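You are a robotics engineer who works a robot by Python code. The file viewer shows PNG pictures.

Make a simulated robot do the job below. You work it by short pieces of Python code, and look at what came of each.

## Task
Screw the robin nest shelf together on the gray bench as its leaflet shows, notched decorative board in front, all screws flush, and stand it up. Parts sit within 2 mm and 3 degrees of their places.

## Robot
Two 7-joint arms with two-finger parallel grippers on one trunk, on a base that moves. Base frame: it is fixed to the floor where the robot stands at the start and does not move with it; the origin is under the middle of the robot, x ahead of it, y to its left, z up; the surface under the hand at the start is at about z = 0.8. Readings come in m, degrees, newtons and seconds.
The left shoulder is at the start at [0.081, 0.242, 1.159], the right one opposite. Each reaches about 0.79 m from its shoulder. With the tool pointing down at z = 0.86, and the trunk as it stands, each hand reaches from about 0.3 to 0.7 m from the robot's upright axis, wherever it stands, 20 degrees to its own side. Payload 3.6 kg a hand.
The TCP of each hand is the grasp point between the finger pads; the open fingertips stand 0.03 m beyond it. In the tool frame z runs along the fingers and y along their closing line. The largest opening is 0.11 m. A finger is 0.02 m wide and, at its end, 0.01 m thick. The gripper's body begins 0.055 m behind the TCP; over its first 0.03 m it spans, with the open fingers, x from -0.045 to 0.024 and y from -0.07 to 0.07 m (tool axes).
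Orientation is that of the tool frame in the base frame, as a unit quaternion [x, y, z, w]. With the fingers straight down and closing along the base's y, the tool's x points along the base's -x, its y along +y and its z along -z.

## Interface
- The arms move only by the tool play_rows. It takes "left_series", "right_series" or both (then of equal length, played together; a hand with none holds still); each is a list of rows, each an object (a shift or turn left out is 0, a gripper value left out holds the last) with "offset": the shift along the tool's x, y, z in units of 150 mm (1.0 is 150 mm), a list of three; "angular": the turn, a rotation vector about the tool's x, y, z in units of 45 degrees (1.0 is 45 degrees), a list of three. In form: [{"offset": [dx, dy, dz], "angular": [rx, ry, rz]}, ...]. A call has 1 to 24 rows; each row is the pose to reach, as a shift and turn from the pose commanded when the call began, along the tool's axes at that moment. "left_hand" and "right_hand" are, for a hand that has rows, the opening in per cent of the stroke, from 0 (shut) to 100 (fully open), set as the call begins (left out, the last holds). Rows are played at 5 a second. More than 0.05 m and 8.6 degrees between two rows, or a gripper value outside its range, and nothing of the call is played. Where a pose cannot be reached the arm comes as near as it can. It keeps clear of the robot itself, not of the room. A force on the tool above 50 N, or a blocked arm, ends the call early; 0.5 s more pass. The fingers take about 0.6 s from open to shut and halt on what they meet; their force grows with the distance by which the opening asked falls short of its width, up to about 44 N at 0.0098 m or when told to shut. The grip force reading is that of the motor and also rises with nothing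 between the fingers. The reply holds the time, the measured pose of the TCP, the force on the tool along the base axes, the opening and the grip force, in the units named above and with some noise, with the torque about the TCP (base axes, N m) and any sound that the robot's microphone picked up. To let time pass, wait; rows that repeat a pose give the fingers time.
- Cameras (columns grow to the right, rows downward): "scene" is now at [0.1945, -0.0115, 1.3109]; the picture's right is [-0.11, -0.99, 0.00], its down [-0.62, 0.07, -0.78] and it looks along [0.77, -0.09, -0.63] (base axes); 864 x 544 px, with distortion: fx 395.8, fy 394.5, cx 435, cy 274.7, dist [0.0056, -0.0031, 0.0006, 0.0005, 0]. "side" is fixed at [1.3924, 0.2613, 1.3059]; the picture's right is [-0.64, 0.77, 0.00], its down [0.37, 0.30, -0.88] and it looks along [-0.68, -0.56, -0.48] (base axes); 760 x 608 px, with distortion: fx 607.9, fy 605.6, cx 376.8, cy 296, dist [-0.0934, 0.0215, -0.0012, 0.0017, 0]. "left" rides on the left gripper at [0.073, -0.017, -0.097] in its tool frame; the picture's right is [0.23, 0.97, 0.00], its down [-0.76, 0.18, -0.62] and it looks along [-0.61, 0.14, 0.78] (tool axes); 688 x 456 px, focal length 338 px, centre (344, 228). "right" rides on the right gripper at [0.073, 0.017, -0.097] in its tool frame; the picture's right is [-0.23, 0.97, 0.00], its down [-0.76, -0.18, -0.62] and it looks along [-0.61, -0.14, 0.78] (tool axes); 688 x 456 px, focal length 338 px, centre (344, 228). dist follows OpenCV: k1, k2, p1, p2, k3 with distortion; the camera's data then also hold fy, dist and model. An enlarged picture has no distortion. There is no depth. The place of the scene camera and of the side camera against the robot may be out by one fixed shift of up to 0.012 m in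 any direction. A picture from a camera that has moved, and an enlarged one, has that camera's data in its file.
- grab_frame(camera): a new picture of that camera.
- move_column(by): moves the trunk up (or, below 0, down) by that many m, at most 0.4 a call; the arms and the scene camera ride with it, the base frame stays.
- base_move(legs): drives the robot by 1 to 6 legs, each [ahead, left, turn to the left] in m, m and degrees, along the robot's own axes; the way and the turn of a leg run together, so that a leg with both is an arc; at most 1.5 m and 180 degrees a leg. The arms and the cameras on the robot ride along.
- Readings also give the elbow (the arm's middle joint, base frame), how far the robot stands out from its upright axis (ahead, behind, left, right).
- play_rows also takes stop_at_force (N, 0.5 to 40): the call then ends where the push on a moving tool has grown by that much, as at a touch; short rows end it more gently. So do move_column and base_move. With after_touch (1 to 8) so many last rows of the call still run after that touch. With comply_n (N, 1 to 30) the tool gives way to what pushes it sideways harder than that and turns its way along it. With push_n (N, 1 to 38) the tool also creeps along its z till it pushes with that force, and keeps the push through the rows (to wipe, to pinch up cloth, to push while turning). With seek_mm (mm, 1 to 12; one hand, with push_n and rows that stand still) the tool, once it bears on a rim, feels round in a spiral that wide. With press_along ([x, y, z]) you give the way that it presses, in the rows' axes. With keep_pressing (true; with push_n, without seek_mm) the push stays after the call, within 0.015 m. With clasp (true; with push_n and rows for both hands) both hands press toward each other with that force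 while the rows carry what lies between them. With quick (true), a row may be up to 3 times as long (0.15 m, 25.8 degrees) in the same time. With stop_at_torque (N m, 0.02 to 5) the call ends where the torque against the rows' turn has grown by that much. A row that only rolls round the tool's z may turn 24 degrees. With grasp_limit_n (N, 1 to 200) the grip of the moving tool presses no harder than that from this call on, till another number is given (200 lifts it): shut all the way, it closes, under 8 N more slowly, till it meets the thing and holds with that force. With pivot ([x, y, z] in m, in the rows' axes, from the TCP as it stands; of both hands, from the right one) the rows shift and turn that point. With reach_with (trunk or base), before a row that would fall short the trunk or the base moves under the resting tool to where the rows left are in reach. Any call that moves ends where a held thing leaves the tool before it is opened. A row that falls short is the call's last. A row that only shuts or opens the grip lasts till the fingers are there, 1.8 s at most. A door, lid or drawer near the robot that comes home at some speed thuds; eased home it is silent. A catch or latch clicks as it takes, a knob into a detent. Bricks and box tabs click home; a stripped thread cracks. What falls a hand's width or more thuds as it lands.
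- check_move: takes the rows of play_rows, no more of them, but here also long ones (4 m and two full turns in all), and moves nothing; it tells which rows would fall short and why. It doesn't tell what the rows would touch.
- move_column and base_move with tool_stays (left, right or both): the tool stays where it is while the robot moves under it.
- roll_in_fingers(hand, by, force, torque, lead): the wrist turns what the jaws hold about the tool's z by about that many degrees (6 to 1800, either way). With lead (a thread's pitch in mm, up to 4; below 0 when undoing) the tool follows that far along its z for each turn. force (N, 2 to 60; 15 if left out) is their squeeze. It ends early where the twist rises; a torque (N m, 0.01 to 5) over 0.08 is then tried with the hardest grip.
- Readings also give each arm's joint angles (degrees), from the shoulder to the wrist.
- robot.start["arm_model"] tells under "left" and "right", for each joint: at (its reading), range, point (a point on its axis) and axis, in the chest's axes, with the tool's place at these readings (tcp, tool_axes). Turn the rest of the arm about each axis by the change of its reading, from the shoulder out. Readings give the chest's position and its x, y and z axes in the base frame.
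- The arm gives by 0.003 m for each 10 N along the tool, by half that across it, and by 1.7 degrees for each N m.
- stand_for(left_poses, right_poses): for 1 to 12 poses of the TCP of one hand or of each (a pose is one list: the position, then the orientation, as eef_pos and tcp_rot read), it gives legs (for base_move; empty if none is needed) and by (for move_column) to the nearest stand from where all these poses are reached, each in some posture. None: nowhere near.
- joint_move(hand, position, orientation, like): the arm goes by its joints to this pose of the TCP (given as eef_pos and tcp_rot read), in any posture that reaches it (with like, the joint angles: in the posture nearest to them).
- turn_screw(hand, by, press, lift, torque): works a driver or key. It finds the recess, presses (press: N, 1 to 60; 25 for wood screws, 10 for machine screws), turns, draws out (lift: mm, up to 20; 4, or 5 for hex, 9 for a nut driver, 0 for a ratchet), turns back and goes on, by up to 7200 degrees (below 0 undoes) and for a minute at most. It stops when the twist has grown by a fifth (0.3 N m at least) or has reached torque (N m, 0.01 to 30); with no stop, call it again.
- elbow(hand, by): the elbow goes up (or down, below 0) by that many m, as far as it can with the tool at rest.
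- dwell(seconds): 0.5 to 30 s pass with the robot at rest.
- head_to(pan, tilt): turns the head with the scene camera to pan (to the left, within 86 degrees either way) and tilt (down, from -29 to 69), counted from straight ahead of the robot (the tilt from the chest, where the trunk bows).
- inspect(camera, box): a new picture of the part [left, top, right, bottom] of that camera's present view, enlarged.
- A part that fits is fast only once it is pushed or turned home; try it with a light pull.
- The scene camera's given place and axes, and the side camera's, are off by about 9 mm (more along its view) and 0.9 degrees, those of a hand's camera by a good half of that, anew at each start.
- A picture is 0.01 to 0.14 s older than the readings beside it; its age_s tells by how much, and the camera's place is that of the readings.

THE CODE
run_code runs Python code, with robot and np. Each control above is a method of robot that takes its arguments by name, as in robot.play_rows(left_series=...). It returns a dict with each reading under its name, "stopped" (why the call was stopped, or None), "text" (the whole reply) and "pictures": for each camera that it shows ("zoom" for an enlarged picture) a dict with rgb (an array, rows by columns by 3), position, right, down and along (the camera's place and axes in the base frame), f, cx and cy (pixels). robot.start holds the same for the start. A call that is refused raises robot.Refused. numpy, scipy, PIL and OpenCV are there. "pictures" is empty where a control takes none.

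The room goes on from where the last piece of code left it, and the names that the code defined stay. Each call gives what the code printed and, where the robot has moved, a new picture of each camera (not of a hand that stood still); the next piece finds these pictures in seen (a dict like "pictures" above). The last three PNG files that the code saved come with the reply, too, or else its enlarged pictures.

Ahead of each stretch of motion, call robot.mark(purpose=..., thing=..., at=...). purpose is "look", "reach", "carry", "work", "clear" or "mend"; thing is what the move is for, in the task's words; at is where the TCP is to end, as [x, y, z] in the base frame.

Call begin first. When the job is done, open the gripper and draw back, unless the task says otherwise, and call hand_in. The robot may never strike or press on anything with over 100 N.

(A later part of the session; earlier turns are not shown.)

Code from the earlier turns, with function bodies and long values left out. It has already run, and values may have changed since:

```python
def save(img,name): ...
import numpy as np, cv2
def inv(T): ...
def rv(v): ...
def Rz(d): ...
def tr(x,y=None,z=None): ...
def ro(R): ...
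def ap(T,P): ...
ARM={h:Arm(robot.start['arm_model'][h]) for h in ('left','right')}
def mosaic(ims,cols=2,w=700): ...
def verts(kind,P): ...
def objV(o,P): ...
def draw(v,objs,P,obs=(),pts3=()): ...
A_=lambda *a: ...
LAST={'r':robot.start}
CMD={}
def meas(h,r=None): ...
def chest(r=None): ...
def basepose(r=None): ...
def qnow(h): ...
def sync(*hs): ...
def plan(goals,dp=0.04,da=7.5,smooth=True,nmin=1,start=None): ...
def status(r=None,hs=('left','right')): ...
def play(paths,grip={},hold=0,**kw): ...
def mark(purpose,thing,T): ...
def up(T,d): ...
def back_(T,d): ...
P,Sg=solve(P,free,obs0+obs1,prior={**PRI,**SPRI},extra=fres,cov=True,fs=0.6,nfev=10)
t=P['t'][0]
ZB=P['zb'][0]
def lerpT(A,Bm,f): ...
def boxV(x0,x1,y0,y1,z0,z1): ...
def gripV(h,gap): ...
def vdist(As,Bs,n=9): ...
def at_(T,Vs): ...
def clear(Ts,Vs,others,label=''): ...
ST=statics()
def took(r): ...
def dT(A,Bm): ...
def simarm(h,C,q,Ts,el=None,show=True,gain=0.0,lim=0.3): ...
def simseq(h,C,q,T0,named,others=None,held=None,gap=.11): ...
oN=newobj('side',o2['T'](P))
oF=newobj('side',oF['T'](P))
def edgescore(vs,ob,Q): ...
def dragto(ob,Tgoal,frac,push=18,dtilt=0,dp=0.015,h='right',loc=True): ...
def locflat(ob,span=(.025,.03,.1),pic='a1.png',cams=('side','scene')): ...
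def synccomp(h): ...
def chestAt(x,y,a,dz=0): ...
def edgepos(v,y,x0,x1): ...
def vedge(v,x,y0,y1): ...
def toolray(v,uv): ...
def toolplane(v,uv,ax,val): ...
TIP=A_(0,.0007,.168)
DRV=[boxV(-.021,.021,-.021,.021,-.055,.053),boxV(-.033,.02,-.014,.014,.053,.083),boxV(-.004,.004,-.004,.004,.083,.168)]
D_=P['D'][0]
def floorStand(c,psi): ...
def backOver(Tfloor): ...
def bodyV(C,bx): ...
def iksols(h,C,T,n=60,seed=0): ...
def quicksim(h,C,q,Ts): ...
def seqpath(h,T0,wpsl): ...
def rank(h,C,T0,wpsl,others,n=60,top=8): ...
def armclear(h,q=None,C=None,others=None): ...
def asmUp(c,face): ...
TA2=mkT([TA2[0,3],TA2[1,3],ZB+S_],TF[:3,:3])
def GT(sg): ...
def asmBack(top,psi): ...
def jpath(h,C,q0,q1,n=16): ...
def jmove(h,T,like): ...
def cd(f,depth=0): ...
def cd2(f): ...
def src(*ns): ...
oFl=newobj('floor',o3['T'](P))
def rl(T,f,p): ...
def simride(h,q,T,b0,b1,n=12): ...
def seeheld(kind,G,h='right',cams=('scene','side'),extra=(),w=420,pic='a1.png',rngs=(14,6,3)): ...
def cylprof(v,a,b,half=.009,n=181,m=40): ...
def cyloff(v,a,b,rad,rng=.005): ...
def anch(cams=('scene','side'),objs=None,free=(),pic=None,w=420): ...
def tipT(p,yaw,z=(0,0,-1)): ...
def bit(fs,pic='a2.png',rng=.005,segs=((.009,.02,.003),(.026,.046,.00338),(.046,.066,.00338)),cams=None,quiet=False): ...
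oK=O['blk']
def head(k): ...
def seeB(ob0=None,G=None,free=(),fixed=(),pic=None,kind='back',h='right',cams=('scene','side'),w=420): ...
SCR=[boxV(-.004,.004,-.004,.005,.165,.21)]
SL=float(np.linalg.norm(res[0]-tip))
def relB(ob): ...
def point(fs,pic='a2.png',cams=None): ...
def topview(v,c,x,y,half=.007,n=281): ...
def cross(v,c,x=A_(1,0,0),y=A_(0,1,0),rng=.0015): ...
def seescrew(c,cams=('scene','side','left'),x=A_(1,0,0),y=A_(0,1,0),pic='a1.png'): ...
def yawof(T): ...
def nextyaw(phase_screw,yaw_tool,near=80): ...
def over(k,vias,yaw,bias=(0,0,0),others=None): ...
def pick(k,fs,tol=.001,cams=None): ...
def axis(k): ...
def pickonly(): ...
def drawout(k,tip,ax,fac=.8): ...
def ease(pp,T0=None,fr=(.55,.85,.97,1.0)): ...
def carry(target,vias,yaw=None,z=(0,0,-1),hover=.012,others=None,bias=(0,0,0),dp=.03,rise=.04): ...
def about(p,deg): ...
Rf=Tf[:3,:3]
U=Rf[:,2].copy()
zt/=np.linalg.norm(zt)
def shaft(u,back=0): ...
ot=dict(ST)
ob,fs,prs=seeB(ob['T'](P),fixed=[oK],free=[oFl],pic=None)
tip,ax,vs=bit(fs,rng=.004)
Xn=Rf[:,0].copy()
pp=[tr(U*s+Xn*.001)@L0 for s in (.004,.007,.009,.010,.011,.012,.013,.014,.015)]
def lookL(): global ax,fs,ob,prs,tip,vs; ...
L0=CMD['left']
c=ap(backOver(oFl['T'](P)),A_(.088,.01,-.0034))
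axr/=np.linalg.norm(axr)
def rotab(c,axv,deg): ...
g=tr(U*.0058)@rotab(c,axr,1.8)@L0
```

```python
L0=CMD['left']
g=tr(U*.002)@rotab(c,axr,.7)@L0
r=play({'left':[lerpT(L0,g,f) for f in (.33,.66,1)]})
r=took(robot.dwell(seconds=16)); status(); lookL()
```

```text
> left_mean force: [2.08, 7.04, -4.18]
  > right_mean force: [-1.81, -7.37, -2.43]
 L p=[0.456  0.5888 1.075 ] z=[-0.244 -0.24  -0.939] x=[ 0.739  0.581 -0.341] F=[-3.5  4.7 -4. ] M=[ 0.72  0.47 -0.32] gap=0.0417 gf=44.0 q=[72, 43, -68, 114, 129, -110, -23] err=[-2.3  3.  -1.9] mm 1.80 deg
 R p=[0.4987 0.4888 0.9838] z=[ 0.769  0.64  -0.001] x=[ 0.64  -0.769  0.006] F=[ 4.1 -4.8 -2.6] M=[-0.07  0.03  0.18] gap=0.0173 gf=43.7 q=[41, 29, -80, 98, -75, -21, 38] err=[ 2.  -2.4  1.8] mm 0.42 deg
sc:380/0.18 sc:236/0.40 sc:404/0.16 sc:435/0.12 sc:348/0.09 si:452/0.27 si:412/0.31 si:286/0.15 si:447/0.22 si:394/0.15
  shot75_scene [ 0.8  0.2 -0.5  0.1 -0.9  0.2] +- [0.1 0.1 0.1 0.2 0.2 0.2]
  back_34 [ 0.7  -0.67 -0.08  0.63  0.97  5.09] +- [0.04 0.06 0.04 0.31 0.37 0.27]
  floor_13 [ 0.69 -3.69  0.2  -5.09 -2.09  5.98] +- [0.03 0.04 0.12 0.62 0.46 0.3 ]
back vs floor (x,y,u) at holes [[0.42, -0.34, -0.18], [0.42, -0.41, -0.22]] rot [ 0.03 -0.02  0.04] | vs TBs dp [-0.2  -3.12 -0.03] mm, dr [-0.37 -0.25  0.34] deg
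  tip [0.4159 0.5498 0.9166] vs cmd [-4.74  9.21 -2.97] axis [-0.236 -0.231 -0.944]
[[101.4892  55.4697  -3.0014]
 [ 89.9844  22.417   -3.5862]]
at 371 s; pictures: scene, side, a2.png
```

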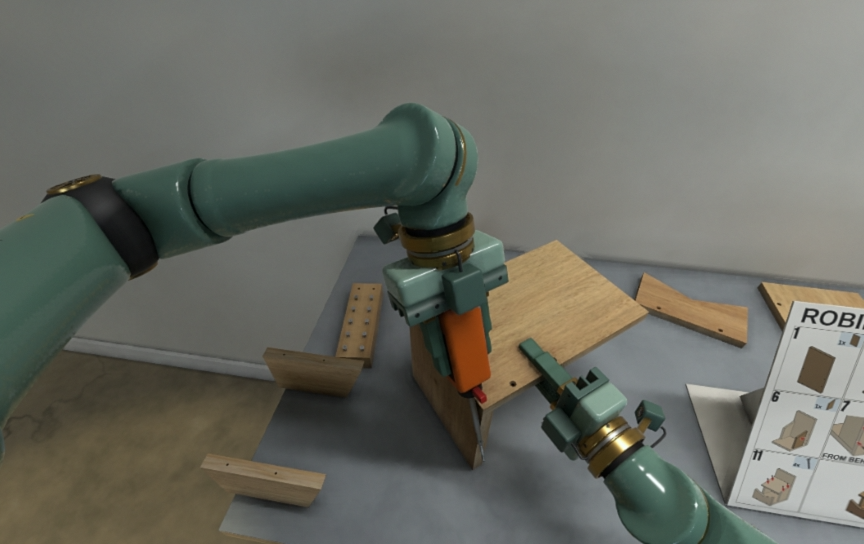

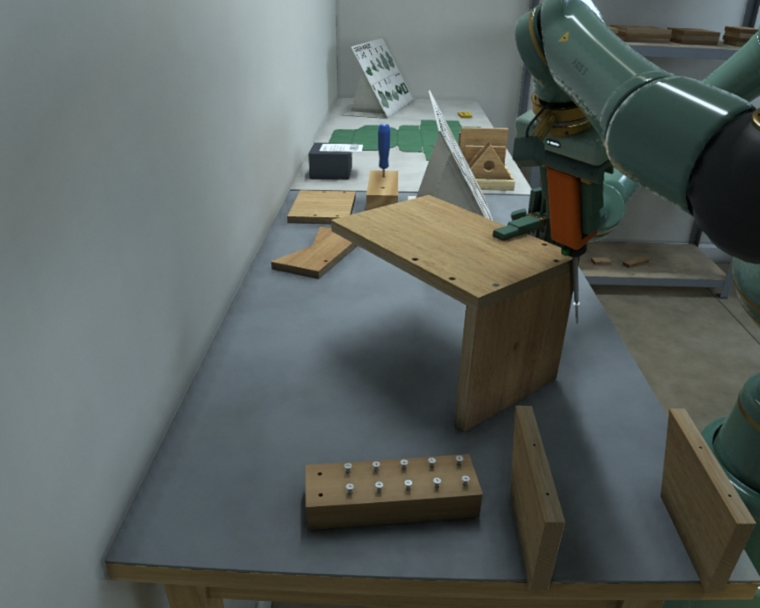

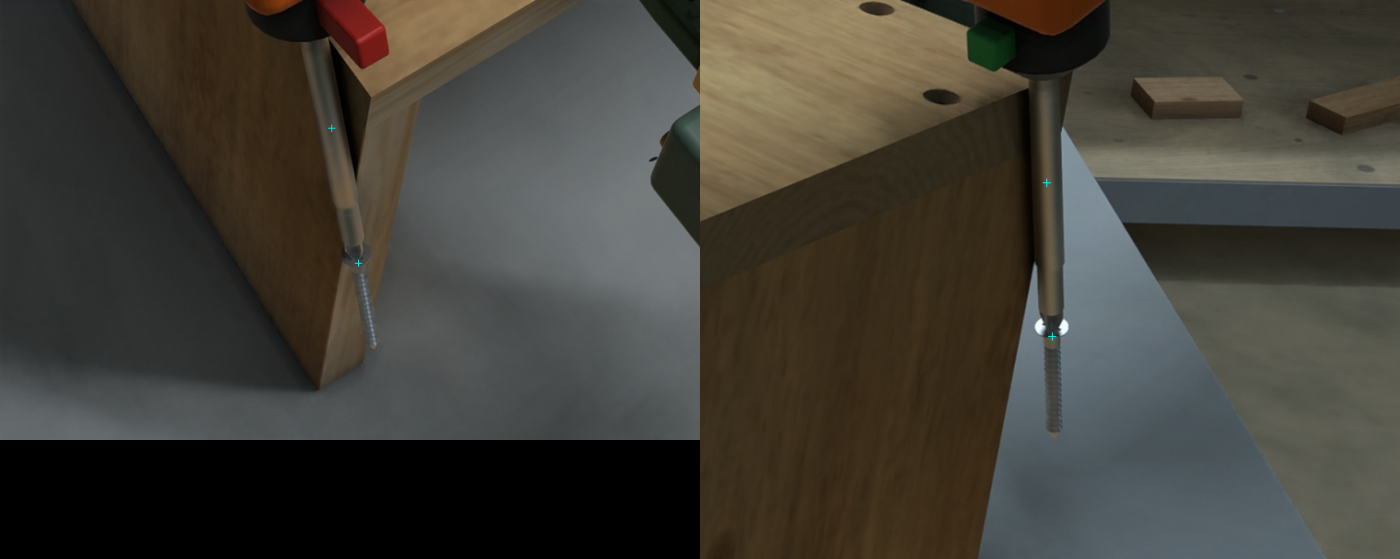

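```python
L0=CMD['left']
Tf=backOver(oFl['T'](P)); 
hN=ap(Tf,A_(.055,-t-.0004,.0087))-U*.0008
g=tipT(hN+[0,0,SL+.006],70)
a1=shaft(-.012); 
v0=lerpT(g,shaft(-.016,.105),.5); v0=tr(ap(Tf,A_(.066,-.030,-.013))-ap(v0,TIP+[0,0,SL]))@v0
p1=[lerpT(L0,a1,f) for f in (.2,.45,.7,1)]
p2=ease(plan({'left':[shaft(-.015,.05),shaft(-.017,.105),v0,up(g,.004),g]},dp=.026,da=6.5,start={'left':a1})['left'],fr=(.6,.9,1))
ot['back']=[objV(ob,P)];ot['floor']=[objV(oFl,P)]
print([round(1e3*vdist(at_(T,SCR),ot['back']+ot['floor'])) for T in p2])
mark('carry','screw',g); play({'left':p1+p2}); status()
ob,fs,prs=seeB(ob['T'](P),fixed=[oK],free=[oFl],pic=None)
relB(ob)
hN=ap(backOver(oFl['T'](P)),A_(.055,-t-.0004,.0087))
pt,tip,ax,vs=point(fs); print('point-pilot',((pt-hN)*1e3).round(2),'tipline',((tip+SL*ax-hN)*1e3).round(2))
```

```text
[9, 11, 12, 13, 11, 11, 10, 4, 3, 1, 0, -1]
 L p=[0.4565 0.5736 1.1977] z=[ 0.002 -0.001 -1.   ] x=[ 0.34  0.94 -0.  ] F=[-0.1 -0.3 -2.9] M=[-0.03 -0.02  0.02] gap=0.0417 gf=43.7 q=[108, 34, -86, 113, 145, -118, 25] err=[-1.   1.3 -1.3] mm 0.17 deg
 R p=[0.4987 0.4907 0.9829] z=[ 0.771  0.637 -0.001] x=[ 0.637 -0.771 -0.001] F=[-0.1 -0.4 -2.7] M=[ 0.04 -0.   -0.13] gap=0.0173 gf=44.1 q=[41, 29, -80, 98, -74, -21, 38] err=[ 1.9 -0.5  0.9] mm 0.86 deg
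sc:384/0.16 sc:234/0.37 sc:556/0.15 sc:551/0.14 sc:443/0.09 si:463/0.22 si:434/0.26 si:287/0.14 si:493/0.22 si:403/0.18
  shot76_scene [ 0.9  0.5 -0.6  0.3 -1.   0.6] +- [0.1 0.1 0.1 0.2 0.2 0.2]
  back_35 [-1.37  1.59 -1.    5.61  4.59 -3.29] +- [0.04 0.05 0.04 0.27 0.31 0.25]
  floor_13 [-0.86 -1.33  0.02  1.77  2.49  3.51] +- [0.03 0.04 0.11 0.58 0.44 0.29]
back vs floor (x,y,u) at holes [[0.26, -0.53, -0.3], [0.26, -0.51, -0.24]] rot [ 0.09  0.03 -0.01] | vs TBs dp [-1.26 -1.17 -0.  ] mm, dr [-0.05  0.01  0.15] deg
  bit scene [np.float64(2.24), np.float64(1.9), np.float64(1.6)] q 3.5 [ 0.  1. -0.]
  bit side [np.float64(-0.62), np.float64(-0.58), np.float64(-0.56)] q 4.3 [ 0.96 -0.28  0.  ]
  tip [0.4575 0.5756 1.0297] vs cmd [-0.67  3.52 -1.32] axis [ 0.004  0.012 -1.   ]
  screw scene -0.34 q 2.5
  screw side -0.04 q 2.2
point-pilot [0.31 3.29 4.91] tipline [0.12 2.82 4.91]
at 375 s; pictures: scene, left, side, a2.png
```

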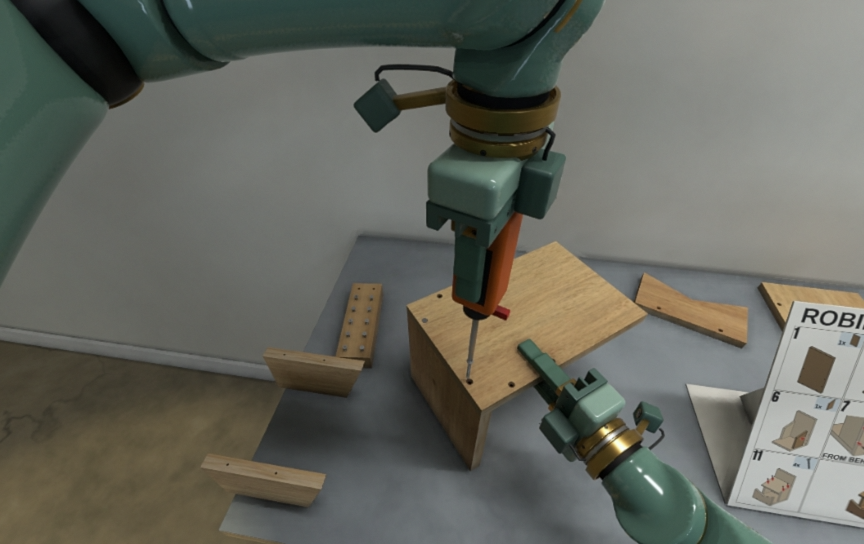

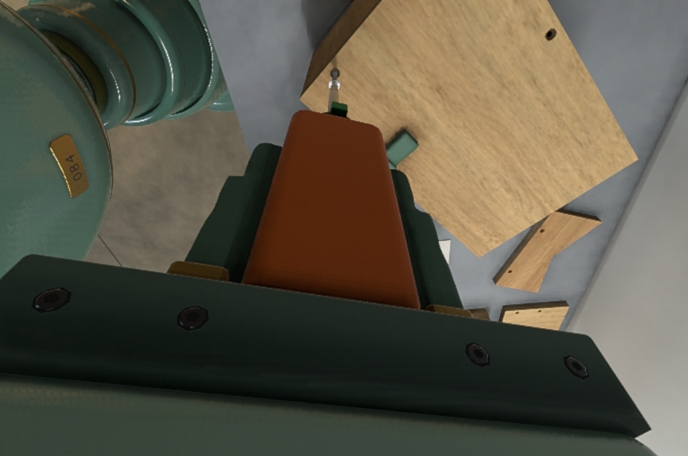

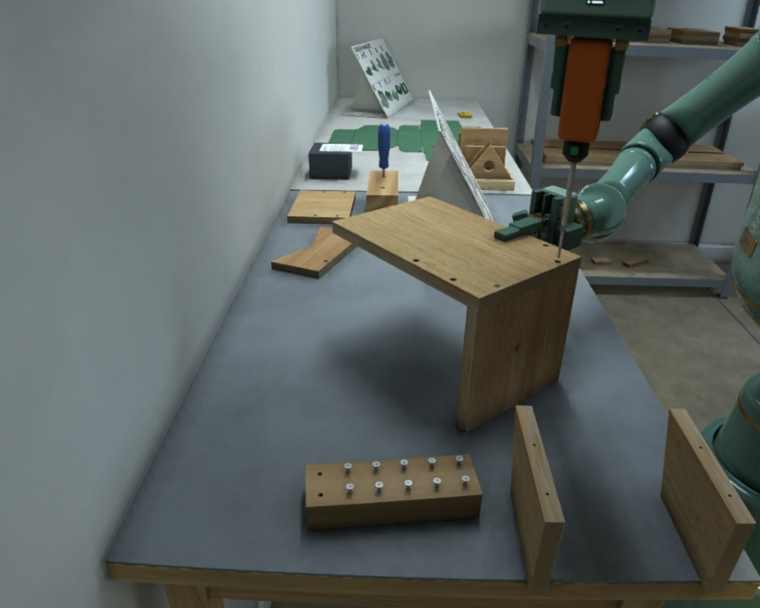

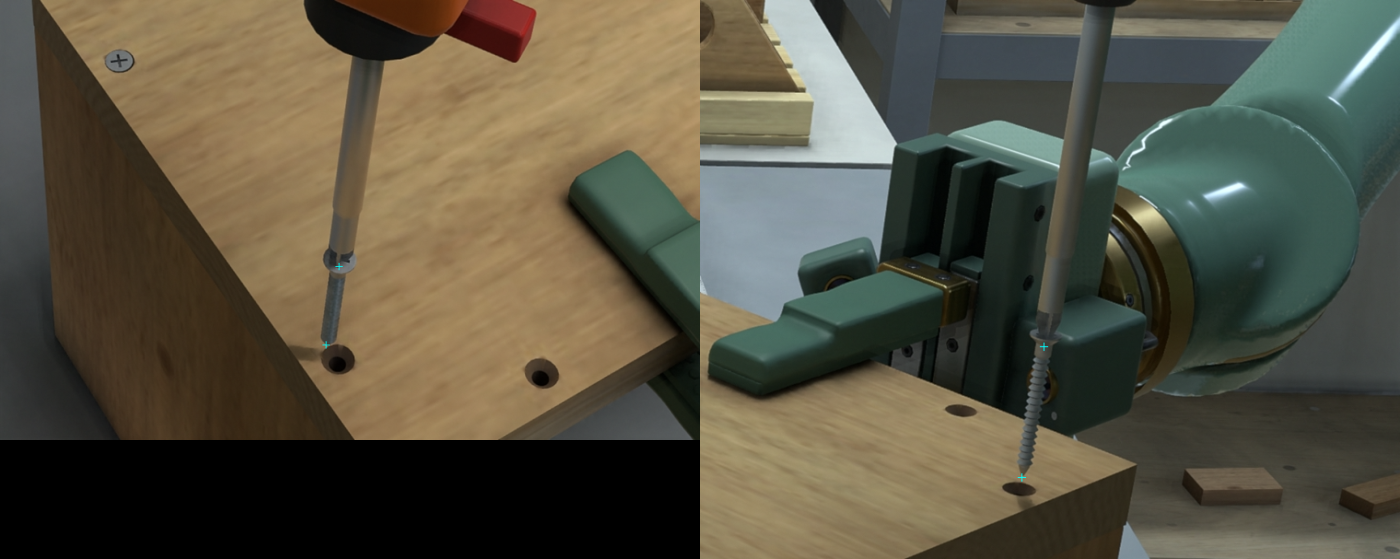

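```python
def point(fs,pic='a2.png',cams=None):
    tip,ax,vs=bit(fs,pic=None,cams=cams,quiet=True)
    TL=meas('left'); ax=.6*ax+.4*TL[:3,2]; qs=[]
    for v in vs:
        o_,nr,q=cyloff(v,tip+.018*ax,tip+.031*ax,.0017,.002); qs.append('%s %.2f q%.1f'%(v['cam'],o_*1e3,q))
    print('  screw',qs)
    pt=tip+SL*ax
    if pic: save(mosaic([draw(v,[],P,pts3=np.array([tip,pt])) for v in vs],len(vs),700),pic)
    return pt,tip,ax,vs
g=tr(0,-.002,0)@CMD['left']; play({'left':[lerpT(CMD['left'],g,.6),g]}); status(hs=['left'])
ob,fs,prs=seeB(ob['T'](P),fixed=[oK],free=[oFl],pic=None)
relB(ob)
hN=ap(backOver(oFl['T'](P)),A_(.055,-t-.0004,.0087))
pt,tip,ax,vs=point(fs); e=pt-hN; print('point-pilot',(e*1e3).round(2))
def drive():
    mark('work','screw',CMD['left']@tr(0,0,.04))
    t0=LAST['r']['time_s']
    r=took(robot.turn_screw(hand='left',by=7200,press=25,lift=15))
    print('took',r['time_s']-t0); status(); sync('left')
if np.linalg.norm(e[:2])<.001:
    drive()
    ob,fs,prs=seeB(ob['T'](P),fixed=[oK],free=[oFl],pic=None)
    relB(ob)
    tip,ax,vs=bit(fs)
```

```text
L p=[0.4579 0.5709 1.1986] z=[ 0.002 -0.001 -1.   ] x=[ 0.342  0.94  -0.   ] F=[-0.3  0.2 -3.5] M=[ 0.   -0.01  0.02] gap=0.0417 gf=43.8 q=[108, 34, -86, 113, 145, -118, 25] err=[ 0.4  0.6 -0.4] mm 0.11 deg
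sc:384/0.15 sc:233/0.36 sc:552/0.15 sc:544/0.13 sc:443/0.08 si:461/0.21 si:438/0.26 si:284/0.15 si:471/0.26 si:406/0.18
  shot77_scene [ 0.9  0.6 -0.6  0.5 -1.   0.6] +- [0.1 0.1 0.1 0.2 0.2 0.2]
  back_36 [ 0.09 -0.14 -0.16  0.84  0.27  0.05] +- [0.04 0.05 0.04 0.27 0.32 0.25]
  floor_13 [-0.84 -1.43 -0.11  2.61  2.96  3.6 ] +- [0.03 0.04 0.11 0.58 0.44 0.29]
back vs floor (x,y,u) at holes [[0.22, -0.6, -0.31], [0.22, -0.6, -0.25]] rot [ 0.09  0.03 -0.  ] | vs TBs dp [-1.17 -1.31 -0.05] mm, dr [0.   0.03 0.16] deg
  tip [0.4578 0.5727 1.0306] vs cmd [-0.37  2.6  -0.42] axis [ 0.004  0.012 -1.   ]
  screw ['scene -0.54 q2.3', 'side -0.04 q2.3']
point-pilot [ 0.33 -0.09  5.95]
STOPPED: the driver has come to a stand: the screw is home, or wants a harder push
  > turned: 0.0
took 31.600000000000023
 L p=[0.4558 0.5742 1.1568] z=[ 0.012 -0.016 -1.   ] x=[ 0.323  0.946 -0.011] F=[ 0.3 -0.3 -3.4] M=[-0.1  -0.07  0.  ] gap=0.0417 gf=44.1 q=[103, 35, -87, 117, 136, -114, 25] err=[ -1.7   3.9 -42.2] mm 1.61 deg
 R p=[0.4988 0.4905 0.983 ] z=[ 0.769  0.64  -0.002] x=[ 0.64  -0.769 -0.002] F=[ 0.2  1.  -3.4] M=[ 0.    0.1  -0.05] gap=0.0173 gf=43.4 q=[41, 29, -80, 98, -74, -21, 38] err=[ 2.  -0.8  1. ] mm 0.85 deg
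sc:384/0.16 sc:234/0.37 sc:551/0.15 sc:549/0.13 sc:436/0.10 si:460/0.22 si:434/0.28 si:287/0.15 si:478/0.25 si:416/0.16
  shot78_scene [ 0.9  0.5 -0.6  0.4 -1.   0.5] +- [0.1 0.1 0.1 0.2 0.2 0.2]
  back_37 [  0.22  -1.63   0.08  -0.47   1.68 -15.24] +- [0.04 0.05 0.04 0.27 0.32 0.25]
  floor_13 [  0.85  -1.79   0.11   2.2    4.53 -11.07] +- [0.03 0.04 0.12 0.59 0.45 0.29]
back vs floor (x,y,u) at holes [[0.27, -0.57, -0.37], [0.27, -0.55, -0.24]] rot [ 0.09  0.07 -0.01] | vs TBs dp [ 0.71 -1.56  0.14] mm, dr [-0.02  0.13 -0.72] deg
  bit scene [np.float64(1.86), np.float64(1.42), np.float64(1.02)] q 3.4 [-0.02  1.   -0.02]
  bit side [np.float64(-0.48), np.float64(-0.46), np.float64(-0.46)] q 2.9 [ 0.96 -0.28  0.02]
  tip [0.4585 0.5734 0.9888] vs cmd [ 0.06  2.04 -0.03] axis [ 0.016  0.002 -1.   ]
at 407 s; pictures: scene, left, side, a2.png
```

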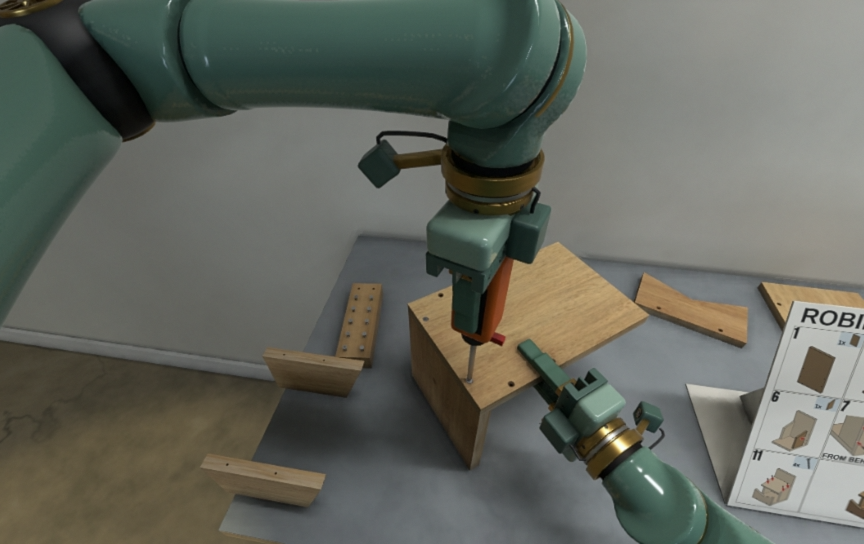

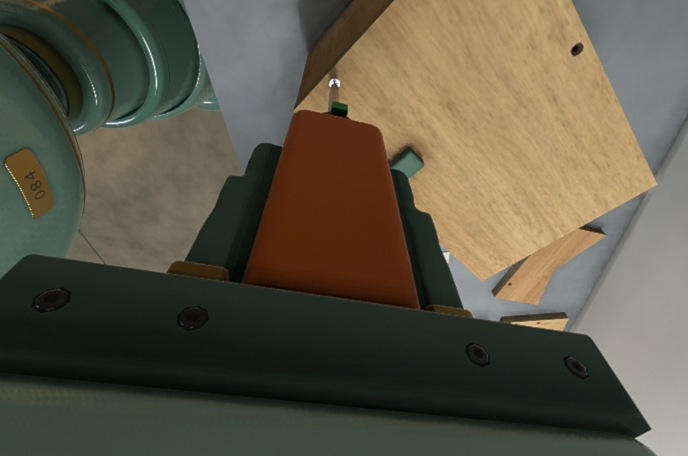

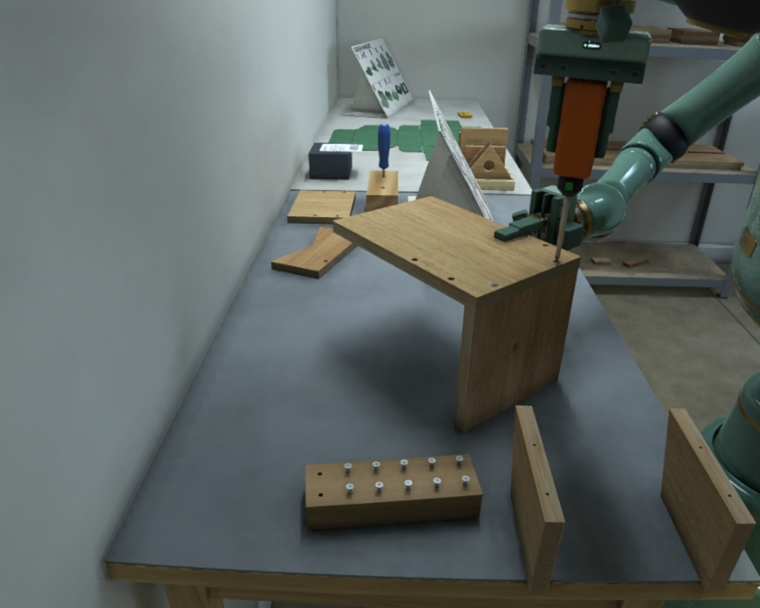

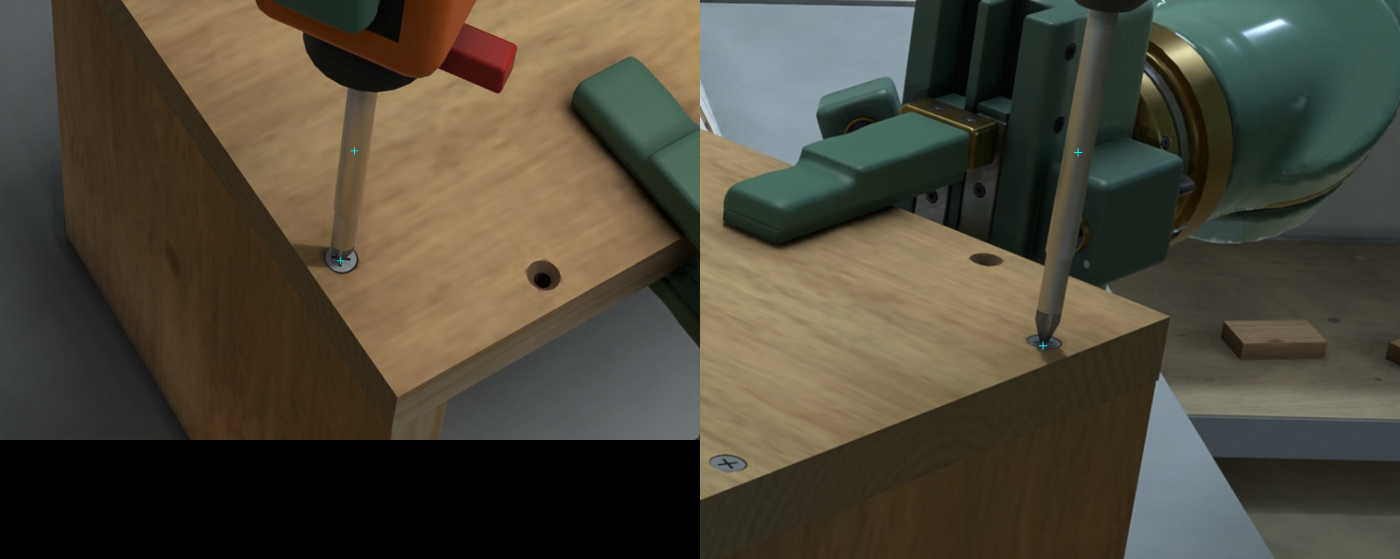

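```python
Tasm=ob['T'](P); RELF=inv(Tasm)@oFl['T'](P)@tr(0,D_,0)@ro(Rz(180))  # floor (nominal orientation) in the back's frame
print(dT(RELF,np.eye(4)))
GA=inv(Tasm)@CMD['right']
Lsh=[verts('back',P),verts('floor',P)]
def heldV(G,Vs): return [ap(inv(G),V) for V in Vs]
ot=dict(ST);ot['blk']=[ap(oK['T'](P),boxV(-.09,.09,-.03,.03,0,.044))];ot['near']=[objV(oN,P)];ot['far']=[objV(oF,P)]
def trial(TU,b1,sg=-1,show=True):
    print('=====',b1,TU[:2,3].round(3))
    R0=CMD['right']; sU=TU@GA
    w=[up(R0,.03),up(lerpT(R0,sU,.5),.085),up(sU,.03),sU]
    q,T=simseq('right',chest(),qnow('right'),R0,[('stand',w)],ot,gap=.02)
    off=back_(sU,.06); gT=TU@GT(sg)
    o2=dict(ot);o2['L']=at_(TU,Lsh)
    q,T=simseq('right',chest(),q,T,[('off',off)],o2,gap=.05)
    C=chestAt(*b1); T=C@inv(chest())@T
    mid=lerpT(off,gT,.5); mid[:3,3]=ap(TU,A_(.125,-t/2,.29))
    hT=TA2@GT(sg)
    m1=lerpT(gT,hT,.5); m1[:3,3]=(.47,.58,1.12)
    q,T=simseq('right',C,q,T,[('top',[mid,back_(gT,.085),gT])],o2,gap=.05)
    q,T=simseq('right',C,q,T,[('swing',[up(gT,.04),m1,tr(0,-.01,.195)@hT,tr(0,.015,.17)@hT]),('hang',[tr(0,.012,.02)@hT,hT])],ot,held=heldV(GT(sg),Lsh),gap=.02)
    hs=[ap(TA2,A_(x,-t,u)) for x in (.0838,-.0838) for u in (.1151,.0501)]
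    for yaw in (60,):
        seq=[]
        for k,h_ in zip([(4,0),(4,1),(3,0),(3,1)],hs): seq+=[[tipT(head(k)+[0,0,.1],yaw),tipT(head(k),yaw)],[tipT(head(k)+[0,0,.12],yaw),tipT(h_+[0,0,.045],yaw),tipT(h_,yaw)]]
        Ts,ends=seqpath('left',C@inv(chest())@CMD['left'],seq)
        Q,em,mg=quicksim('left',C,qnow('left'),Ts)
        print('L',yaw,'err %.3f mg %.0f'%(em,mg),[Q[e].round().astype(int).tolist() for e in ends if e<len(Q)])
bp=basepose()
trial(asmUp((.53,.56),-65),(*bp,.04))
trial(asmUp((.50,.55),-55),(*bp,.04))
```

```text
dp [-0.26  0.55  0.3 ] mm, dr [-0.09 -0.07  0.01] deg
===== (np.float64(0.05178965929898706), np.float64(0.5576253502036066), np.float64(-14.500000000000007), 0.04) [0.53 0.56]
stand    R err 0.000 end [49, 13, -114, 86, -46, -71, -39] min [44, 13, -114, 86, -57, -71, -43] max [58, 31, -80, 112, -31, -22, 21] elbow [0.23 0.22 1.05] wrist [0.28 0.46 0.9 ]
         arm {'bench': 50} hand {'bench': 46}
off      R err 0.000 end [46, 21, -116, 96, -48, -77, -40] min [46, 17, -116, 92, -48, -77, -40] max [48, 21, -115, 96, -47, -74, -39] elbow [0.2  0.18 1.05] wrist [0.23 0.43 0.9 ]
         arm {'bench': 57} hand {'bench': 47, 'L': 15}
top      R err 0.001 end [89, -15, -71, 65, 121, -133, -94] min [49, -16, -114, 61, -38, -139, -94] max [100, 26, -65, 142, 135, -76, -51] elbow [0.37 0.34 1.16] wrist [0.53 0.57 1.23]
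         arm {'bench': 43, 'L': 78} hand {'bench': -2, 'L': 10}
swing    R err 0.000 end [30, -15, -40, 98, 98, -77, -120] min [30, -15, -70, 64, 98, -136, -120] max [94, 0, -39, 104, 129, -77, -90] elbow [0.21 0.37 0.93] wrist [0.43 0.5  1.07]
         arm {} hand {'bench': 13, 'blk': 35, 'near': -3, 'far': -6}
hang     R err 0.000 end [21, -12, -37, 76, 109, -79, -154] min [21, -14, -40, 76, 99, -79, -154] max [27, -12, -37, 95, 109, -76, -127] elbow [0.17 0.36 0.91] wrist [0.43 0.48 0.9 ]
         arm {'bench': 53} hand {'bench': 13, 'blk': 63, 'near': 0, 'far': 0}
L 60 err 0.043 mg 2 [[86, 48, -69, 72, 121, -122, -42]]
===== (np.float64(0.05178965929898706), np.float64(0.5576253502036066), np.float64(-14.500000000000007), 0.04) [0.5  0.55]
stand    R err 0.000 end [49, 22, -113, 91, -62, -60, -35] min [44, 22, -113, 91, -62, -60, -41] max [57, 32, -80, 113, -43, -22, 22] elbow [0.21 0.17 1.06] wrist [0.28 0.4  0.9 ]
         arm {'bench': 51} hand {'bench': 46}
off      R err 0.000 end [47, 30, -116, 100, -65, -64, -35] min [47, 26, -116, 96, -65, -64, -36] max [48, 30, -114, 100, -63, -62, -35] elbow [0.18 0.14 1.07] wrist [0.23 0.37 0.9 ]
         arm {'bench': 60} hand {'bench': 47, 'L': 15}
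top      R err 0.054 end [107, -7, -95, 77, 133, -103, -113] min [51, -8, -114, 74, -54, -111, -113] max [116, 38, -85, 142, 145, -60, -49] elbow [0.37 0.3  1.24] wrist [0.5  0.56 1.23]
         arm {'bench': 46, 'L': 95} hand {'bench': -2, 'L': 10}
swing    R err 0.000 end [55, 3, -67, 98, 113, -38, -131] min [55, -8, -93, 76, 113, -107, -131] max [112, 13, -66, 104, 140, -38, -112] elbow [0.29 0.26 0.99] wrist [0.43 0.5  1.07]
         arm {} hand {'bench': 11, 'blk': 35, 'near': -2, 'far': -2}
hang     R err 0.000 end [34, -1, -60, 76, 127, -56, -165] min [34, -1, -67, 76, 115, -56, -165] max [50, 2, -60, 95, 127, -41, -139] elbow [0.21 0.3  0.93] wrist [0.43 0.48 0.9 ]
         arm {'bench': 53} hand {'bench': 13, 'blk': 63, 'near': 0, 'far': 0}
L 60 err 0.043 mg 2 [[86, 48, -69, 72, 121, -122, -42]]
at 407 s; pictures: none, as the robot has not moved
```

```python
Cc=chest(); R0=CMD['right']
hs=[ap(TA2,A_(x,-t,u)) for x in (.0838,-.0838) for u in (.1151,.0501)]
def rtrial(c,face,S2,sg=-1,vx=.16,vz=.27,vf=.5,verbose=False):
    TU=asmUp(c,face); sU=TU@GA
    w=[up(R0,.03),up(lerpT(R0,sU,.5),.085),up(sU,.03),sU]
    off=back_(sU,.055); gT=TU@GT(sg)
    C1=chestAt(*S2[:3],.119); C2=chestAt(*S2)
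    hov=Cc@inv(C1)@back_(gT,.10)
    mid=lerpT(off,hov,vf); mid[:3,3]=ap(TU,A_(vx,-t/2,vz))
    Ts,e1=seqpath('right',R0,[w,[off,mid,hov]])
    Q,em,mg=quicksim('right',Cc,qnow('right'),Ts)
    if em>.004: return None
    hT=TA2@GT(sg)
    q=Q[-1]
    for f in np.linspace(0,1,6)[1:]: q,e=ARM['right'].ik(inv(chestAt(*S2[:3],.119+f*(S2[3]-.119)))@back_(gT,.10-.1*f),q,it=9,margin=2)
    m1=lerpT(gT,hT,.5); m1[:3,3]=(.46,.55,1.15)
    m2=tr(0,-.04,.205)@hT
    Ts2,e2=seqpath('right',gT,[[up(gT,.04),m1,m2,tr(0,.015,.19)@hT],[tr(0,.015,.1)@hT,tr(0,.012,.02)@hT,hT]])
    Q2,em2,mg2=quicksim('right',C2,q,Ts2)
    if em2>.004: return None
    return min(mg,mg2),np.abs(np.diff(Q,axis=0)).max(),np.abs(np.diff(Q2,axis=0)).max(),[x.round().astype(int).tolist() for x in (Q[e1[0]],Q[-1],q,Q2[e2[0]],Q2[-1])]
for S2 in [(.03,.46,0,.03),(.02,.48,3,.05)]:
  for c in [(.5,.5),(.53,.5),(.5,.44),(.55,.45)]:
    for face in (-55,-70,-85):
        r_=rtrial(c,face,S2)
        if r_: print(S2,c,face,'mg %.0f steps %.0f %.0f'%r_[:3],r_[3])
```

```text
(0.03, 0.46, 0, 0.03) (0.53, 0.5) -55 mg 2 steps 23 11 [[51, 27, -110, 89, -71, -54, -27], [114, -4, -112, 66, 146, -94, -124], [119, -2, -112, 74, 143, -90, -120], [81, 7, -89, 97, 115, -2, -132], [39, 0, -62, 75, 125, -37, -170]]
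at 407 s; pictures: none, as the robot has not moved
```

```python
def swingw(gT,hT):
    m1=lerpT(gT,hT,.5); m1[:3,3]=(.46,.55,1.15)
    return [[up(gT,.04),m1,tr(0,-.04,.205)@hT,tr(0,.015,.19)@hT],[tr(0,.015,.1)@hT,tr(0,.012,.02)@hT,hT]]
oo={'bench':ST['bench'],'leaflet':ST['leaflet']}
for S2 in [(.03,.46,0,.03),(.02,.47,5,.05)]:
  for sg in (-1,1):
    for c,face in [((.5,.5),-65),((.5,.5),-90)]:
        print('==',S2,sg,c,face)
        gT=asmUp(c,face)@GT(sg)
        _=rank('right',chestAt(*S2),gT,swingw(gT,TA2@GT(sg)),oo,n=40,top=3)
```

```text
== (0.03, 0.46, 0, 0.03) -1 (0.5, 0.5) -65
38 margin 21 step 14 [126, -2, -118, 82, -79, 81, 23] -> [[81, 7, -89, 97, -70, 2, 52], [40, 1, -65, 75, -69, 35, -10]] {'bench': 145, 'leaflet': 125} elb [0.38 0.26 1.32]
33 margin 15 step 11 [135, -9, -131, 82, -59, 70, 18] -> [[82, 7, -90, 97, -40, 1, 23], [45, 3, -72, 75, -54, 29, -16]] {'bench': 166, 'leaflet': 121} elb [0.36 0.29 1.36]
32 margin 14 step 11 [102, 3, -87, 82, -126, 115, 16] -> [[43, -9, -47, 97, -123, 53, 39], [30, -6, -47, 75, -96, 50, -7]] {'bench': 84, 'leaflet': 127} elb [0.41 0.23 1.21]
7 feasible
== (0.03, 0.46, 0, 0.03) -1 (0.5, 0.5) -90
40 margin 24 step 19 [118, 1, -108, 81, -95, 92, 48] -> [[73, 6, -80, 97, -94, 12, 63], [40, 1, -64, 75, -70, 35, -10]] {'bench': 141, 'leaflet': 126} elb [0.4  0.24 1.28]
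35 margin 18 step 15 [130, -5, -124, 81, -70, 76, 45] -> [[80, 7, -88, 97, -75, 2, 56], [40, 1, -64, 75, -70, 35, -10]] {'bench': 142, 'leaflet': 126} elb [0.37 0.27 1.34]
31 margin 13 step 10 [98, 2, -83, 81, -132, 120, 37] -> [[42, -10, -46, 97, -125, 55, 37], [29, -7, -46, 75, -99, 52, -7]] {'bench': 83, 'leaflet': 124} elb [0.41 0.23 1.19]
5 feasible
== (0.03, 0.46, 0, 0.03) 1 (0.5, 0.5) -65
36 margin 19 step 14 [118, 1, -108, 82, 139, -91, 78] -> [[78, 7, -86, 97, 97, -5, 65], [38, -1, -60, 75, 123, -38, 12]] {'bench': 135, 'leaflet': 128} elb [0.4  0.24 1.28]
32 margin 14 step 10 [97, 2, -80, 82, 130, -123, 97] -> [[43, -9, -47, 97, 85, -53, 67], [28, -8, -44, 75, 107, -53, 21]] {'bench': 84, 'leaflet': 129} elb [0.41 0.23 1.18]
20 margin 2 step 11 [134, -8, -129, 82, 158, -71, 58] -> [[82, 7, -90, 97, 139, -1, 25], [44, 2, -70, 75, 137, -31, 2]] {'bench': 166, 'leaflet': 121} elb [0.36 0.28 1.35]
3 feasible
== (0.03, 0.46, 0, 0.03) 1 (0.5, 0.5) -90
35 margin 19 step 16 [118, 0, -108, 81, 140, -91, 102] -> [[77, 7, -85, 97, 95, -6, 67], [38, 0, -61, 75, 124, -38, 11]] {'bench': 137, 'leaflet': 127} elb [0.4  0.24 1.29]
33 margin 15 step 10 [99, 2, -84, 81, 130, -119, 119] -> [[45, -8, -49, 97, 85, -50, 67], [29, -7, -46, 75, 109, -52, 20]] {'bench': 85, 'leaflet': 131} elb [0.41 0.23 1.2 ]
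20 margin 2 step 12 [133, -8, -129, 81, 158, -72, 83] -> [[81, 7, -89, 97, 123, -1, 41], [40, 1, -64, 75, 128, -35, 8]] {'bench': 155, 'leaflet': 123} elb [0.36 0.28 1.35]
3 feasible
== (0.02, 0.47, 5, 0.05) -1 (0.5, 0.5) -65
42 margin 28 step 15 [123, 5, -120, 87, -83, 79, 26] -> [[75, 14, -85, 99, -72, 3, 48], [37, 5, -59, 75, -67, 37, -15]] {'bench': 149, 'leaflet': 134} elb [0.4  0.26 1.33]
38 margin 20 step 11 [97, 11, -86, 87, -129, 115, 17] -> [[40, -3, -44, 99, -121, 52, 37], [27, -2, -43, 75, -93, 51, -11]] {'bench': 96, 'leaflet': 133} elb [0.42 0.23 1.21]
29 margin 11 step 10 [89, 10, -76, 87, 127, -128, -79] -> [[35, -8, -38, 99, 85, -60, -116], [23, -8, -33, 75, 106, -60, -161]] {'bench': 98, 'leaflet': 130} elb [0.42 0.23 1.17]
5 feasible
== (0.02, 0.47, 5, 0.05) -1 (0.5, 0.5) -90
41 margin 28 step 20 [115, 9, -110, 86, -97, 90, 50] -> [[69, 14, -79, 99, -89, 10, 58], [36, 5, -59, 75, -68, 37, -15]] {'bench': 146, 'leaflet': 135} elb [0.41 0.24 1.29]
39 margin 22 step 16 [127, 2, -126, 86, -75, 74, 49] -> [[73, 14, -84, 99, -80, 5, 54], [36, 5, -59, 75, -68, 37, -15]] {'bench': 145, 'leaflet': 135} elb [0.39 0.27 1.35]
37 margin 19 step 11 [94, 11, -82, 86, -135, 120, 39] -> [[39, -4, -42, 99, -123, 54, 35], [26, -3, -41, 75, -95, 53, -12]] {'bench': 95, 'leaflet': 131} elb [0.42 0.23 1.19]
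6 feasible
== (0.02, 0.47, 5, 0.05) 1 (0.5, 0.5) -65
41 margin 24 step 15 [113, 10, -107, 87, 134, -92, 81] -> [[71, 14, -81, 99, 98, -8, 61], [34, 4, -55, 75, 126, -40, 7]] {'bench': 141, 'leaflet': 137} elb [0.41 0.24 1.28]
36 margin 18 step 10 [92, 11, -79, 87, 127, -123, 98] -> [[39, -3, -43, 99, 86, -53, 64], [25, -5, -38, 75, 110, -55, 17]] {'bench': 95, 'leaflet': 134} elb [0.42 0.23 1.18]
20 margin 2 step 12 [134, -4, -137, 87, 158, -64, 54] -> [[77, 15, -88, 99, 144, -1, 17], [41, 8, -67, 75, 143, -32, -4]] {'bench': 166, 'leaflet': 128} elb [0.36 0.3  1.38]
3 feasible
== (0.02, 0.47, 5, 0.05) 1 (0.5, 0.5) -90
41 margin 24 step 17 [113, 9, -107, 86, 134, -92, 105] -> [[69, 14, -79, 99, 96, -10, 63], [34, 4, -55, 75, 126, -40, 7]] {'bench': 142, 'leaflet': 137} elb [0.41 0.24 1.29]
35 margin 17 step 11 [92, 10, -80, 86, 127, -123, 122] -> [[38, -5, -41, 99, 86, -56, 64], [24, -6, -36, 75, 109, -57, 18]] {'bench': 96, 'leaflet': 132} elb [0.42 0.23 1.19]
19 margin 2 step 14 [134, -4, -137, 86, 158, -64, 79] -> [[76, 15, -87, 99, 128, -2, 32], [37, 6, -60, 75, 133, -36, 3]] {'bench': 163, 'leaflet': 130} elb [0.37 0.3  1.38]
3 feasible
at 407 s; pictures: none, as the robot has not moved
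```

```python
def ltrial(S2,ks,hs_,q0=None,T0=None):
    C=chestAt(*S2); 
    if T0 is None: T0=C@inv(chest())@CMD['left']
    seq=[]
    for k,h_ in zip(ks,hs_):
        seq+=[[tipT(head(k)+[0,0,.1],30),tipT(head(k),30)],[tipT(head(k)+[0,0,.02],96)],[tipT(head(k)+[0,0,.12],96),tipT(h_+[0,0,.06],80),tipT(h_+[0,0,.04],80)],[tipT(h_,80)],[tipT(h_+[0,0,.05],80)]]
    Ts,ends=seqpath('left',T0,seq)
    Q,em,mg=quicksim('left',C,qnow('left') if q0 is None else q0,Ts)
    print(S2,'err %.3f mg %.0f q4 %.0f..%.0f'%(em,mg,Q[:,3].min(),Q[:,3].max()),[Q[e].round().astype(int).tolist() for i,e in enumerate(ends) if e<len(Q) and i%5 in (0,2) and i<13])
    return Q
for S2 in [(.03,.46,0,.03),(.03,.44,0,.05),(.03,.44,0,.08),(.04,.42,0,.07),(.02,.46,0,.07),(.05,.42,3,.07)]:
    ltrial(S2,[(3,0),(3,1),(2,0),(2,1)],hs)
    gT=asmUp((.5,.48),-65)@GT(-1)
    q,e=ARM['right'].ik(inv(chestAt(*S2))@gT,A_(100,8,-88,85,-127,113,17),it=40,margin=2)
    Ts2,e2=seqpath('right',gT,swingw(gT,TA2@GT(-1)));Q2,em2,mg2=quicksim('right',chestAt(*S2),q,Ts2)
    print('    R err %.3f mg %.0f'%(em2,mg2),Q2[0].round().tolist(),Q2[-1].round().tolist())
```

```text
(0.03, 0.46, 0, 0.03) err 0.034 mg 2 q4 40..137 [[87, 27, -56, 47, 109, -129, -89], [114, 82, -79, 134, 162, -137, 7], [85, 29, -50, 47, 106, -133, -92]]
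    R err 0.000 mg 15 [106.0, 6.0, -85.0, 84.0, -123.0, 118.0, 14.0] [30.0, -6.0, -48.0, 75.0, -95.0, 49.0, -7.0]
(0.03, 0.44, 0, 0.05) err 0.001 mg 2 q4 36..136 [[86, 27, -58, 42, 106, -123, -98], [98, 85, -68, 133, 156, -135, 0], [80, 24, -32, 41, 89, -134, -100], [78, 94, -51, 126, 152, -133, -17], [70, 23, -23, 59, 99, -154, -78], [84, 56, -53, 96, 154, -158, 5]]
    R err 0.000 mg 12 [103.0, 3.0, -87.0, 80.0, -124.0, 116.0, 14.0] [30.0, -11.0, -47.0, 65.0, -93.0, 51.0, -15.0]
(0.03, 0.44, 0, 0.08) err 0.001 mg 2 q4 32..135 [[84, 24, -62, 34, 103, -115, -105], [87, 85, -65, 134, 146, -128, -5], [80, 23, -41, 33, 88, -121, -109], [54, 97, -36, 127, 141, -119, -27], [67, 19, -19, 54, 85, -144, -89], [75, 54, -47, 96, 148, -158, 3]]
    R err 0.000 mg 10 [99.0, 2.0, -88.0, 79.0, -125.0, 113.0, 14.0] [30.0, -13.0, -44.0, 55.0, -89.0, 55.0, -27.0]
(0.04, 0.42, 0, 0.07) err 0.001 mg 2 q4 38..135 [[83, 29, -59, 42, 104, -119, -102], [91, 90, -66, 134, 149, -129, -9], [79, 28, -42, 40, 93, -126, -105], [66, 100, -46, 126, 143, -121, -30], [66, 23, -18, 59, 92, -151, -84], [76, 58, -47, 97, 150, -158, 1]]
    R err 0.000 mg 8 [100.0, -1.0, -87.0, 78.0, -125.0, 114.0, 16.0] [30.0, -15.0, -46.0, 56.0, -90.0, 51.0, -24.0]
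(0.02, 0.46, 0, 0.07) err 0.001 mg 2 q4 26..135 [[87, 20, -63, 30, 103, -115, -105], [90, 81, -65, 133, 150, -131, 2], [82, 19, -36, 30, 83, -123, -108], [62, 90, -39, 127, 147, -130, -15], [70, 18, -22, 52, 86, -144, -87], [79, 52, -50, 95, 149, -158, 6]]
    R err 0.000 mg 13 [100.0, 5.0, -88.0, 80.0, -124.0, 114.0, 12.0] [30.0, -10.0, -44.0, 60.0, -89.0, 55.0, -23.0]
(0.05, 0.42, 3, 0.07) err 0.001 mg 2 q4 36..135 [[84, 25, -60, 40, 104, -119, -102], [90, 86, -65, 133, 149, -130, -8], [79, 23, -38, 38, 89, -127, -105], [61, 96, -41, 126, 144, -124, -27], [67, 19, -19, 58, 91, -150, -85], [78, 54, -49, 97, 150, -158, 2]]
    R err 0.000 mg 12 [100.0, 4.0, -87.0, 84.0, -126.0, 115.0, 20.0] [28.0, -11.0, -47.0, 63.0, -89.0, 47.0, -20.0]
at 407 s; pictures: none, as the robot has not moved
```

```python
for S2 in [(0,.47,0,.06),(-.01,.48,0,.08),(-.01,.49,-3,.09),(0,.5,3,.07)]:
    ltrial(S2,[(0,0),(0,1),(1,0),(1,1)],hs)
    gT=asmUp((.5,.48),-65)@GT(-1)
    q,e=ARM['right'].ik(inv(chestAt(*S2))@gT,A_(100,8,-88,85,-127,113,17),it=40,margin=2)
    Ts2,e2=seqpath('right',gT,swingw(gT,TA2@GT(-1)));Q2,em2,mg2=quicksim('right',chestAt(*S2),q,Ts2)
    print('    R err %.3f mg %.0f'%(em2,mg2),Q2[0].round().tolist(),Q2[-1].round().tolist())
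src('jpath')
```

```text
(0, 0.47, 0, 0.06) err 0.000 mg 2 q4 56..132 [[77, 36, -58, 72, 115, -130, -75], [99, 76, -73, 130, 151, -131, 3], [70, 35, -42, 72, 113, -143, -73], [84, 85, -58, 124, 150, -135, -9], [69, 18, -22, 59, 96, -154, -76], [83, 48, -52, 90, 150, -160, 7]]
    R err 0.000 mg 14 [102.0, 6.0, -88.0, 77.0, -123.0, 114.0, 8.0] [33.0, -9.0, -43.0, 60.0, -90.0, 57.0, -22.0]
(-0.01, 0.48, 0, 0.08) err 0.001 mg 2 q4 50..130 [[77, 33, -60, 66, 110, -124, -80], [92, 73, -71, 128, 145, -129, 2], [69, 31, -43, 66, 106, -136, -79], [75, 81, -53, 123, 145, -133, -9], [69, 15, -21, 52, 83, -142, -87], [78, 44, -48, 87, 145, -161, 6]]
    R err 0.000 mg 13 [99.0, 6.0, -89.0, 74.0, -124.0, 112.0, 6.0] [35.0, -10.0, -41.0, 51.0, -87.0, 61.0, -30.0]
(-0.01, 0.49, -3, 0.09) err 0.001 mg 2 q4 56..132 [[74, 37, -61, 69, 110, -122, -78], [91, 77, -72, 131, 142, -126, 2], [68, 37, -48, 70, 108, -130, -79], [76, 86, -58, 127, 141, -126, -12], [67, 21, -28, 56, 91, -140, -83], [74, 47, -46, 90, 145, -161, 8]]
    R err 0.000 mg 9 [98.0, 3.0, -90.0, 71.0, -124.0, 111.0, 3.0] [37.0, -14.0, -41.0, 43.0, -86.0, 65.0, -36.0]
(0, 0.5, 3, 0.07) err 0.001 mg 2 q4 51..131 [[78, 27, -60, 66, 111, -128, -75], [96, 66, -73, 129, 148, -130, 8], [69, 25, -40, 67, 107, -144, -72], [79, 74, -54, 125, 151, -139, 1], [71, 10, -24, 53, 86, -145, -82], [82, 39, -52, 87, 147, -161, 9]]
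    R err 0.000 mg 21 [100.0, 16.0, -88.0, 85.0, -124.0, 114.0, 10.0] [30.0, -2.0, -42.0, 67.0, -86.0, 56.0, -21.0]
jpath (h, C, q0, q1, n=16) | np .linspace 0 1 n (3) f L0 for =>f, q0 np .array q1 (1) q0 - f * + app << END =>Q =>f Q, Q q L0 for =>q, C ARM h [] .fk q (1) 0 [] @ app << END =>q T2 RET
at 407 s; pictures: none, as the robot has not moved
```

```python
S2=(0,.50,3,.07)
TU=asmUp((.5,.49),-65); sU=TU@GA
R0=CMD['right'];L0=CMD['left']
pr=ease(plan({'right':[up(R0,.03),up(lerpT(R0,sU,.5),.085),up(sU,.035),up(sU,.005)]},dp=.03,da=6.5)['right'],fr=(.6,.9,1))
K=(4,0)
g=tipT(head(K)+A_(.0005,-.002,.0065),30)
pl=ease(plan({'left':[back_(L0,.03),tipT((.5,.65,1.06),60),tipT((.66,.76,.98),38),up(g,.035),g]})['left'])
pl=[back_(L0,.008)]+pl
def par(a,b,da=0,db=0,A0=None,B0=None):
    a=[CMD['left'] if A0 is None else A0]*da+list(a); b=[CMD['right'] if B0 is None else B0]*db+list(b); n=max(len(a),len(b))
    return a+[a[-1]]*(n-len(a)), b+[b[-1]]*(n-len(b))
pl,pr=par(pl,pr,0,4)
hv=heldV(GA,Lsh)
clear(pr[6:],hv,ot,'L-shape');clear(pr,gripV('right',.02),ot,'R')
print([round(1e3*vdist(at_(a,gripV('left',.042)+DRV),at_(b,hv+gripV('right',.02)),5)) for a,b in zip(pl,pr)])
print([round(1e3*(min(V[:,2].min() for V in at_(b,hv))-ZB)) for b in pr])
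simarm('right',chest(),qnow('right'),pr);simarm('left',chest(),qnow('left'),pl);
```

```text
clear L-shape 16 {'bench': '5@15', 'wall': '198@0', 'leaflet': '88@12', 'blk': '110@0', 'dblk': '357@12', 'near': '174@2', 'far': '90@0'}
clear R 22 {'bench': '52@21', 'wall': '412@0', 'leaflet': '136@0', 'blk': '265@0', 'dblk': '412@0', 'near': '205@15', 'far': '190@0'}
[7, 36, 57, 70, 45, 48, 52, 76, 107, 139, 157, 169, 178, 186, 196, 208, 210, 205, 201, 206, 209, 210]
[0, 0, 0, 0, 30, 22, 15, 11, 9, 10, 13, 18, 24, 28, 30, 31, 32, 33, 35, 17, 8, 5]
R err 0.000 end [47, 27, -111, 97, -55, -68, -38] min [41, 27, -111, 97, -75, -69, -43] max [57, 34, -80, 117, -36, -21, 38] elbow [0.19 0.15 1.06] wrist [0.25 0.39 0.9 ]
L err 0.000 end [77, 42, -71, 61, 110, -109, -84] min [77, 35, -87, 61, 110, -129, -84] max [113, 51, -71, 116, 151, -109, 25] elbow [0.44 0.9  1.22] wrist [0.7  0.78 1.21]
at 407 s; pictures: none, as the robot has not moved
```

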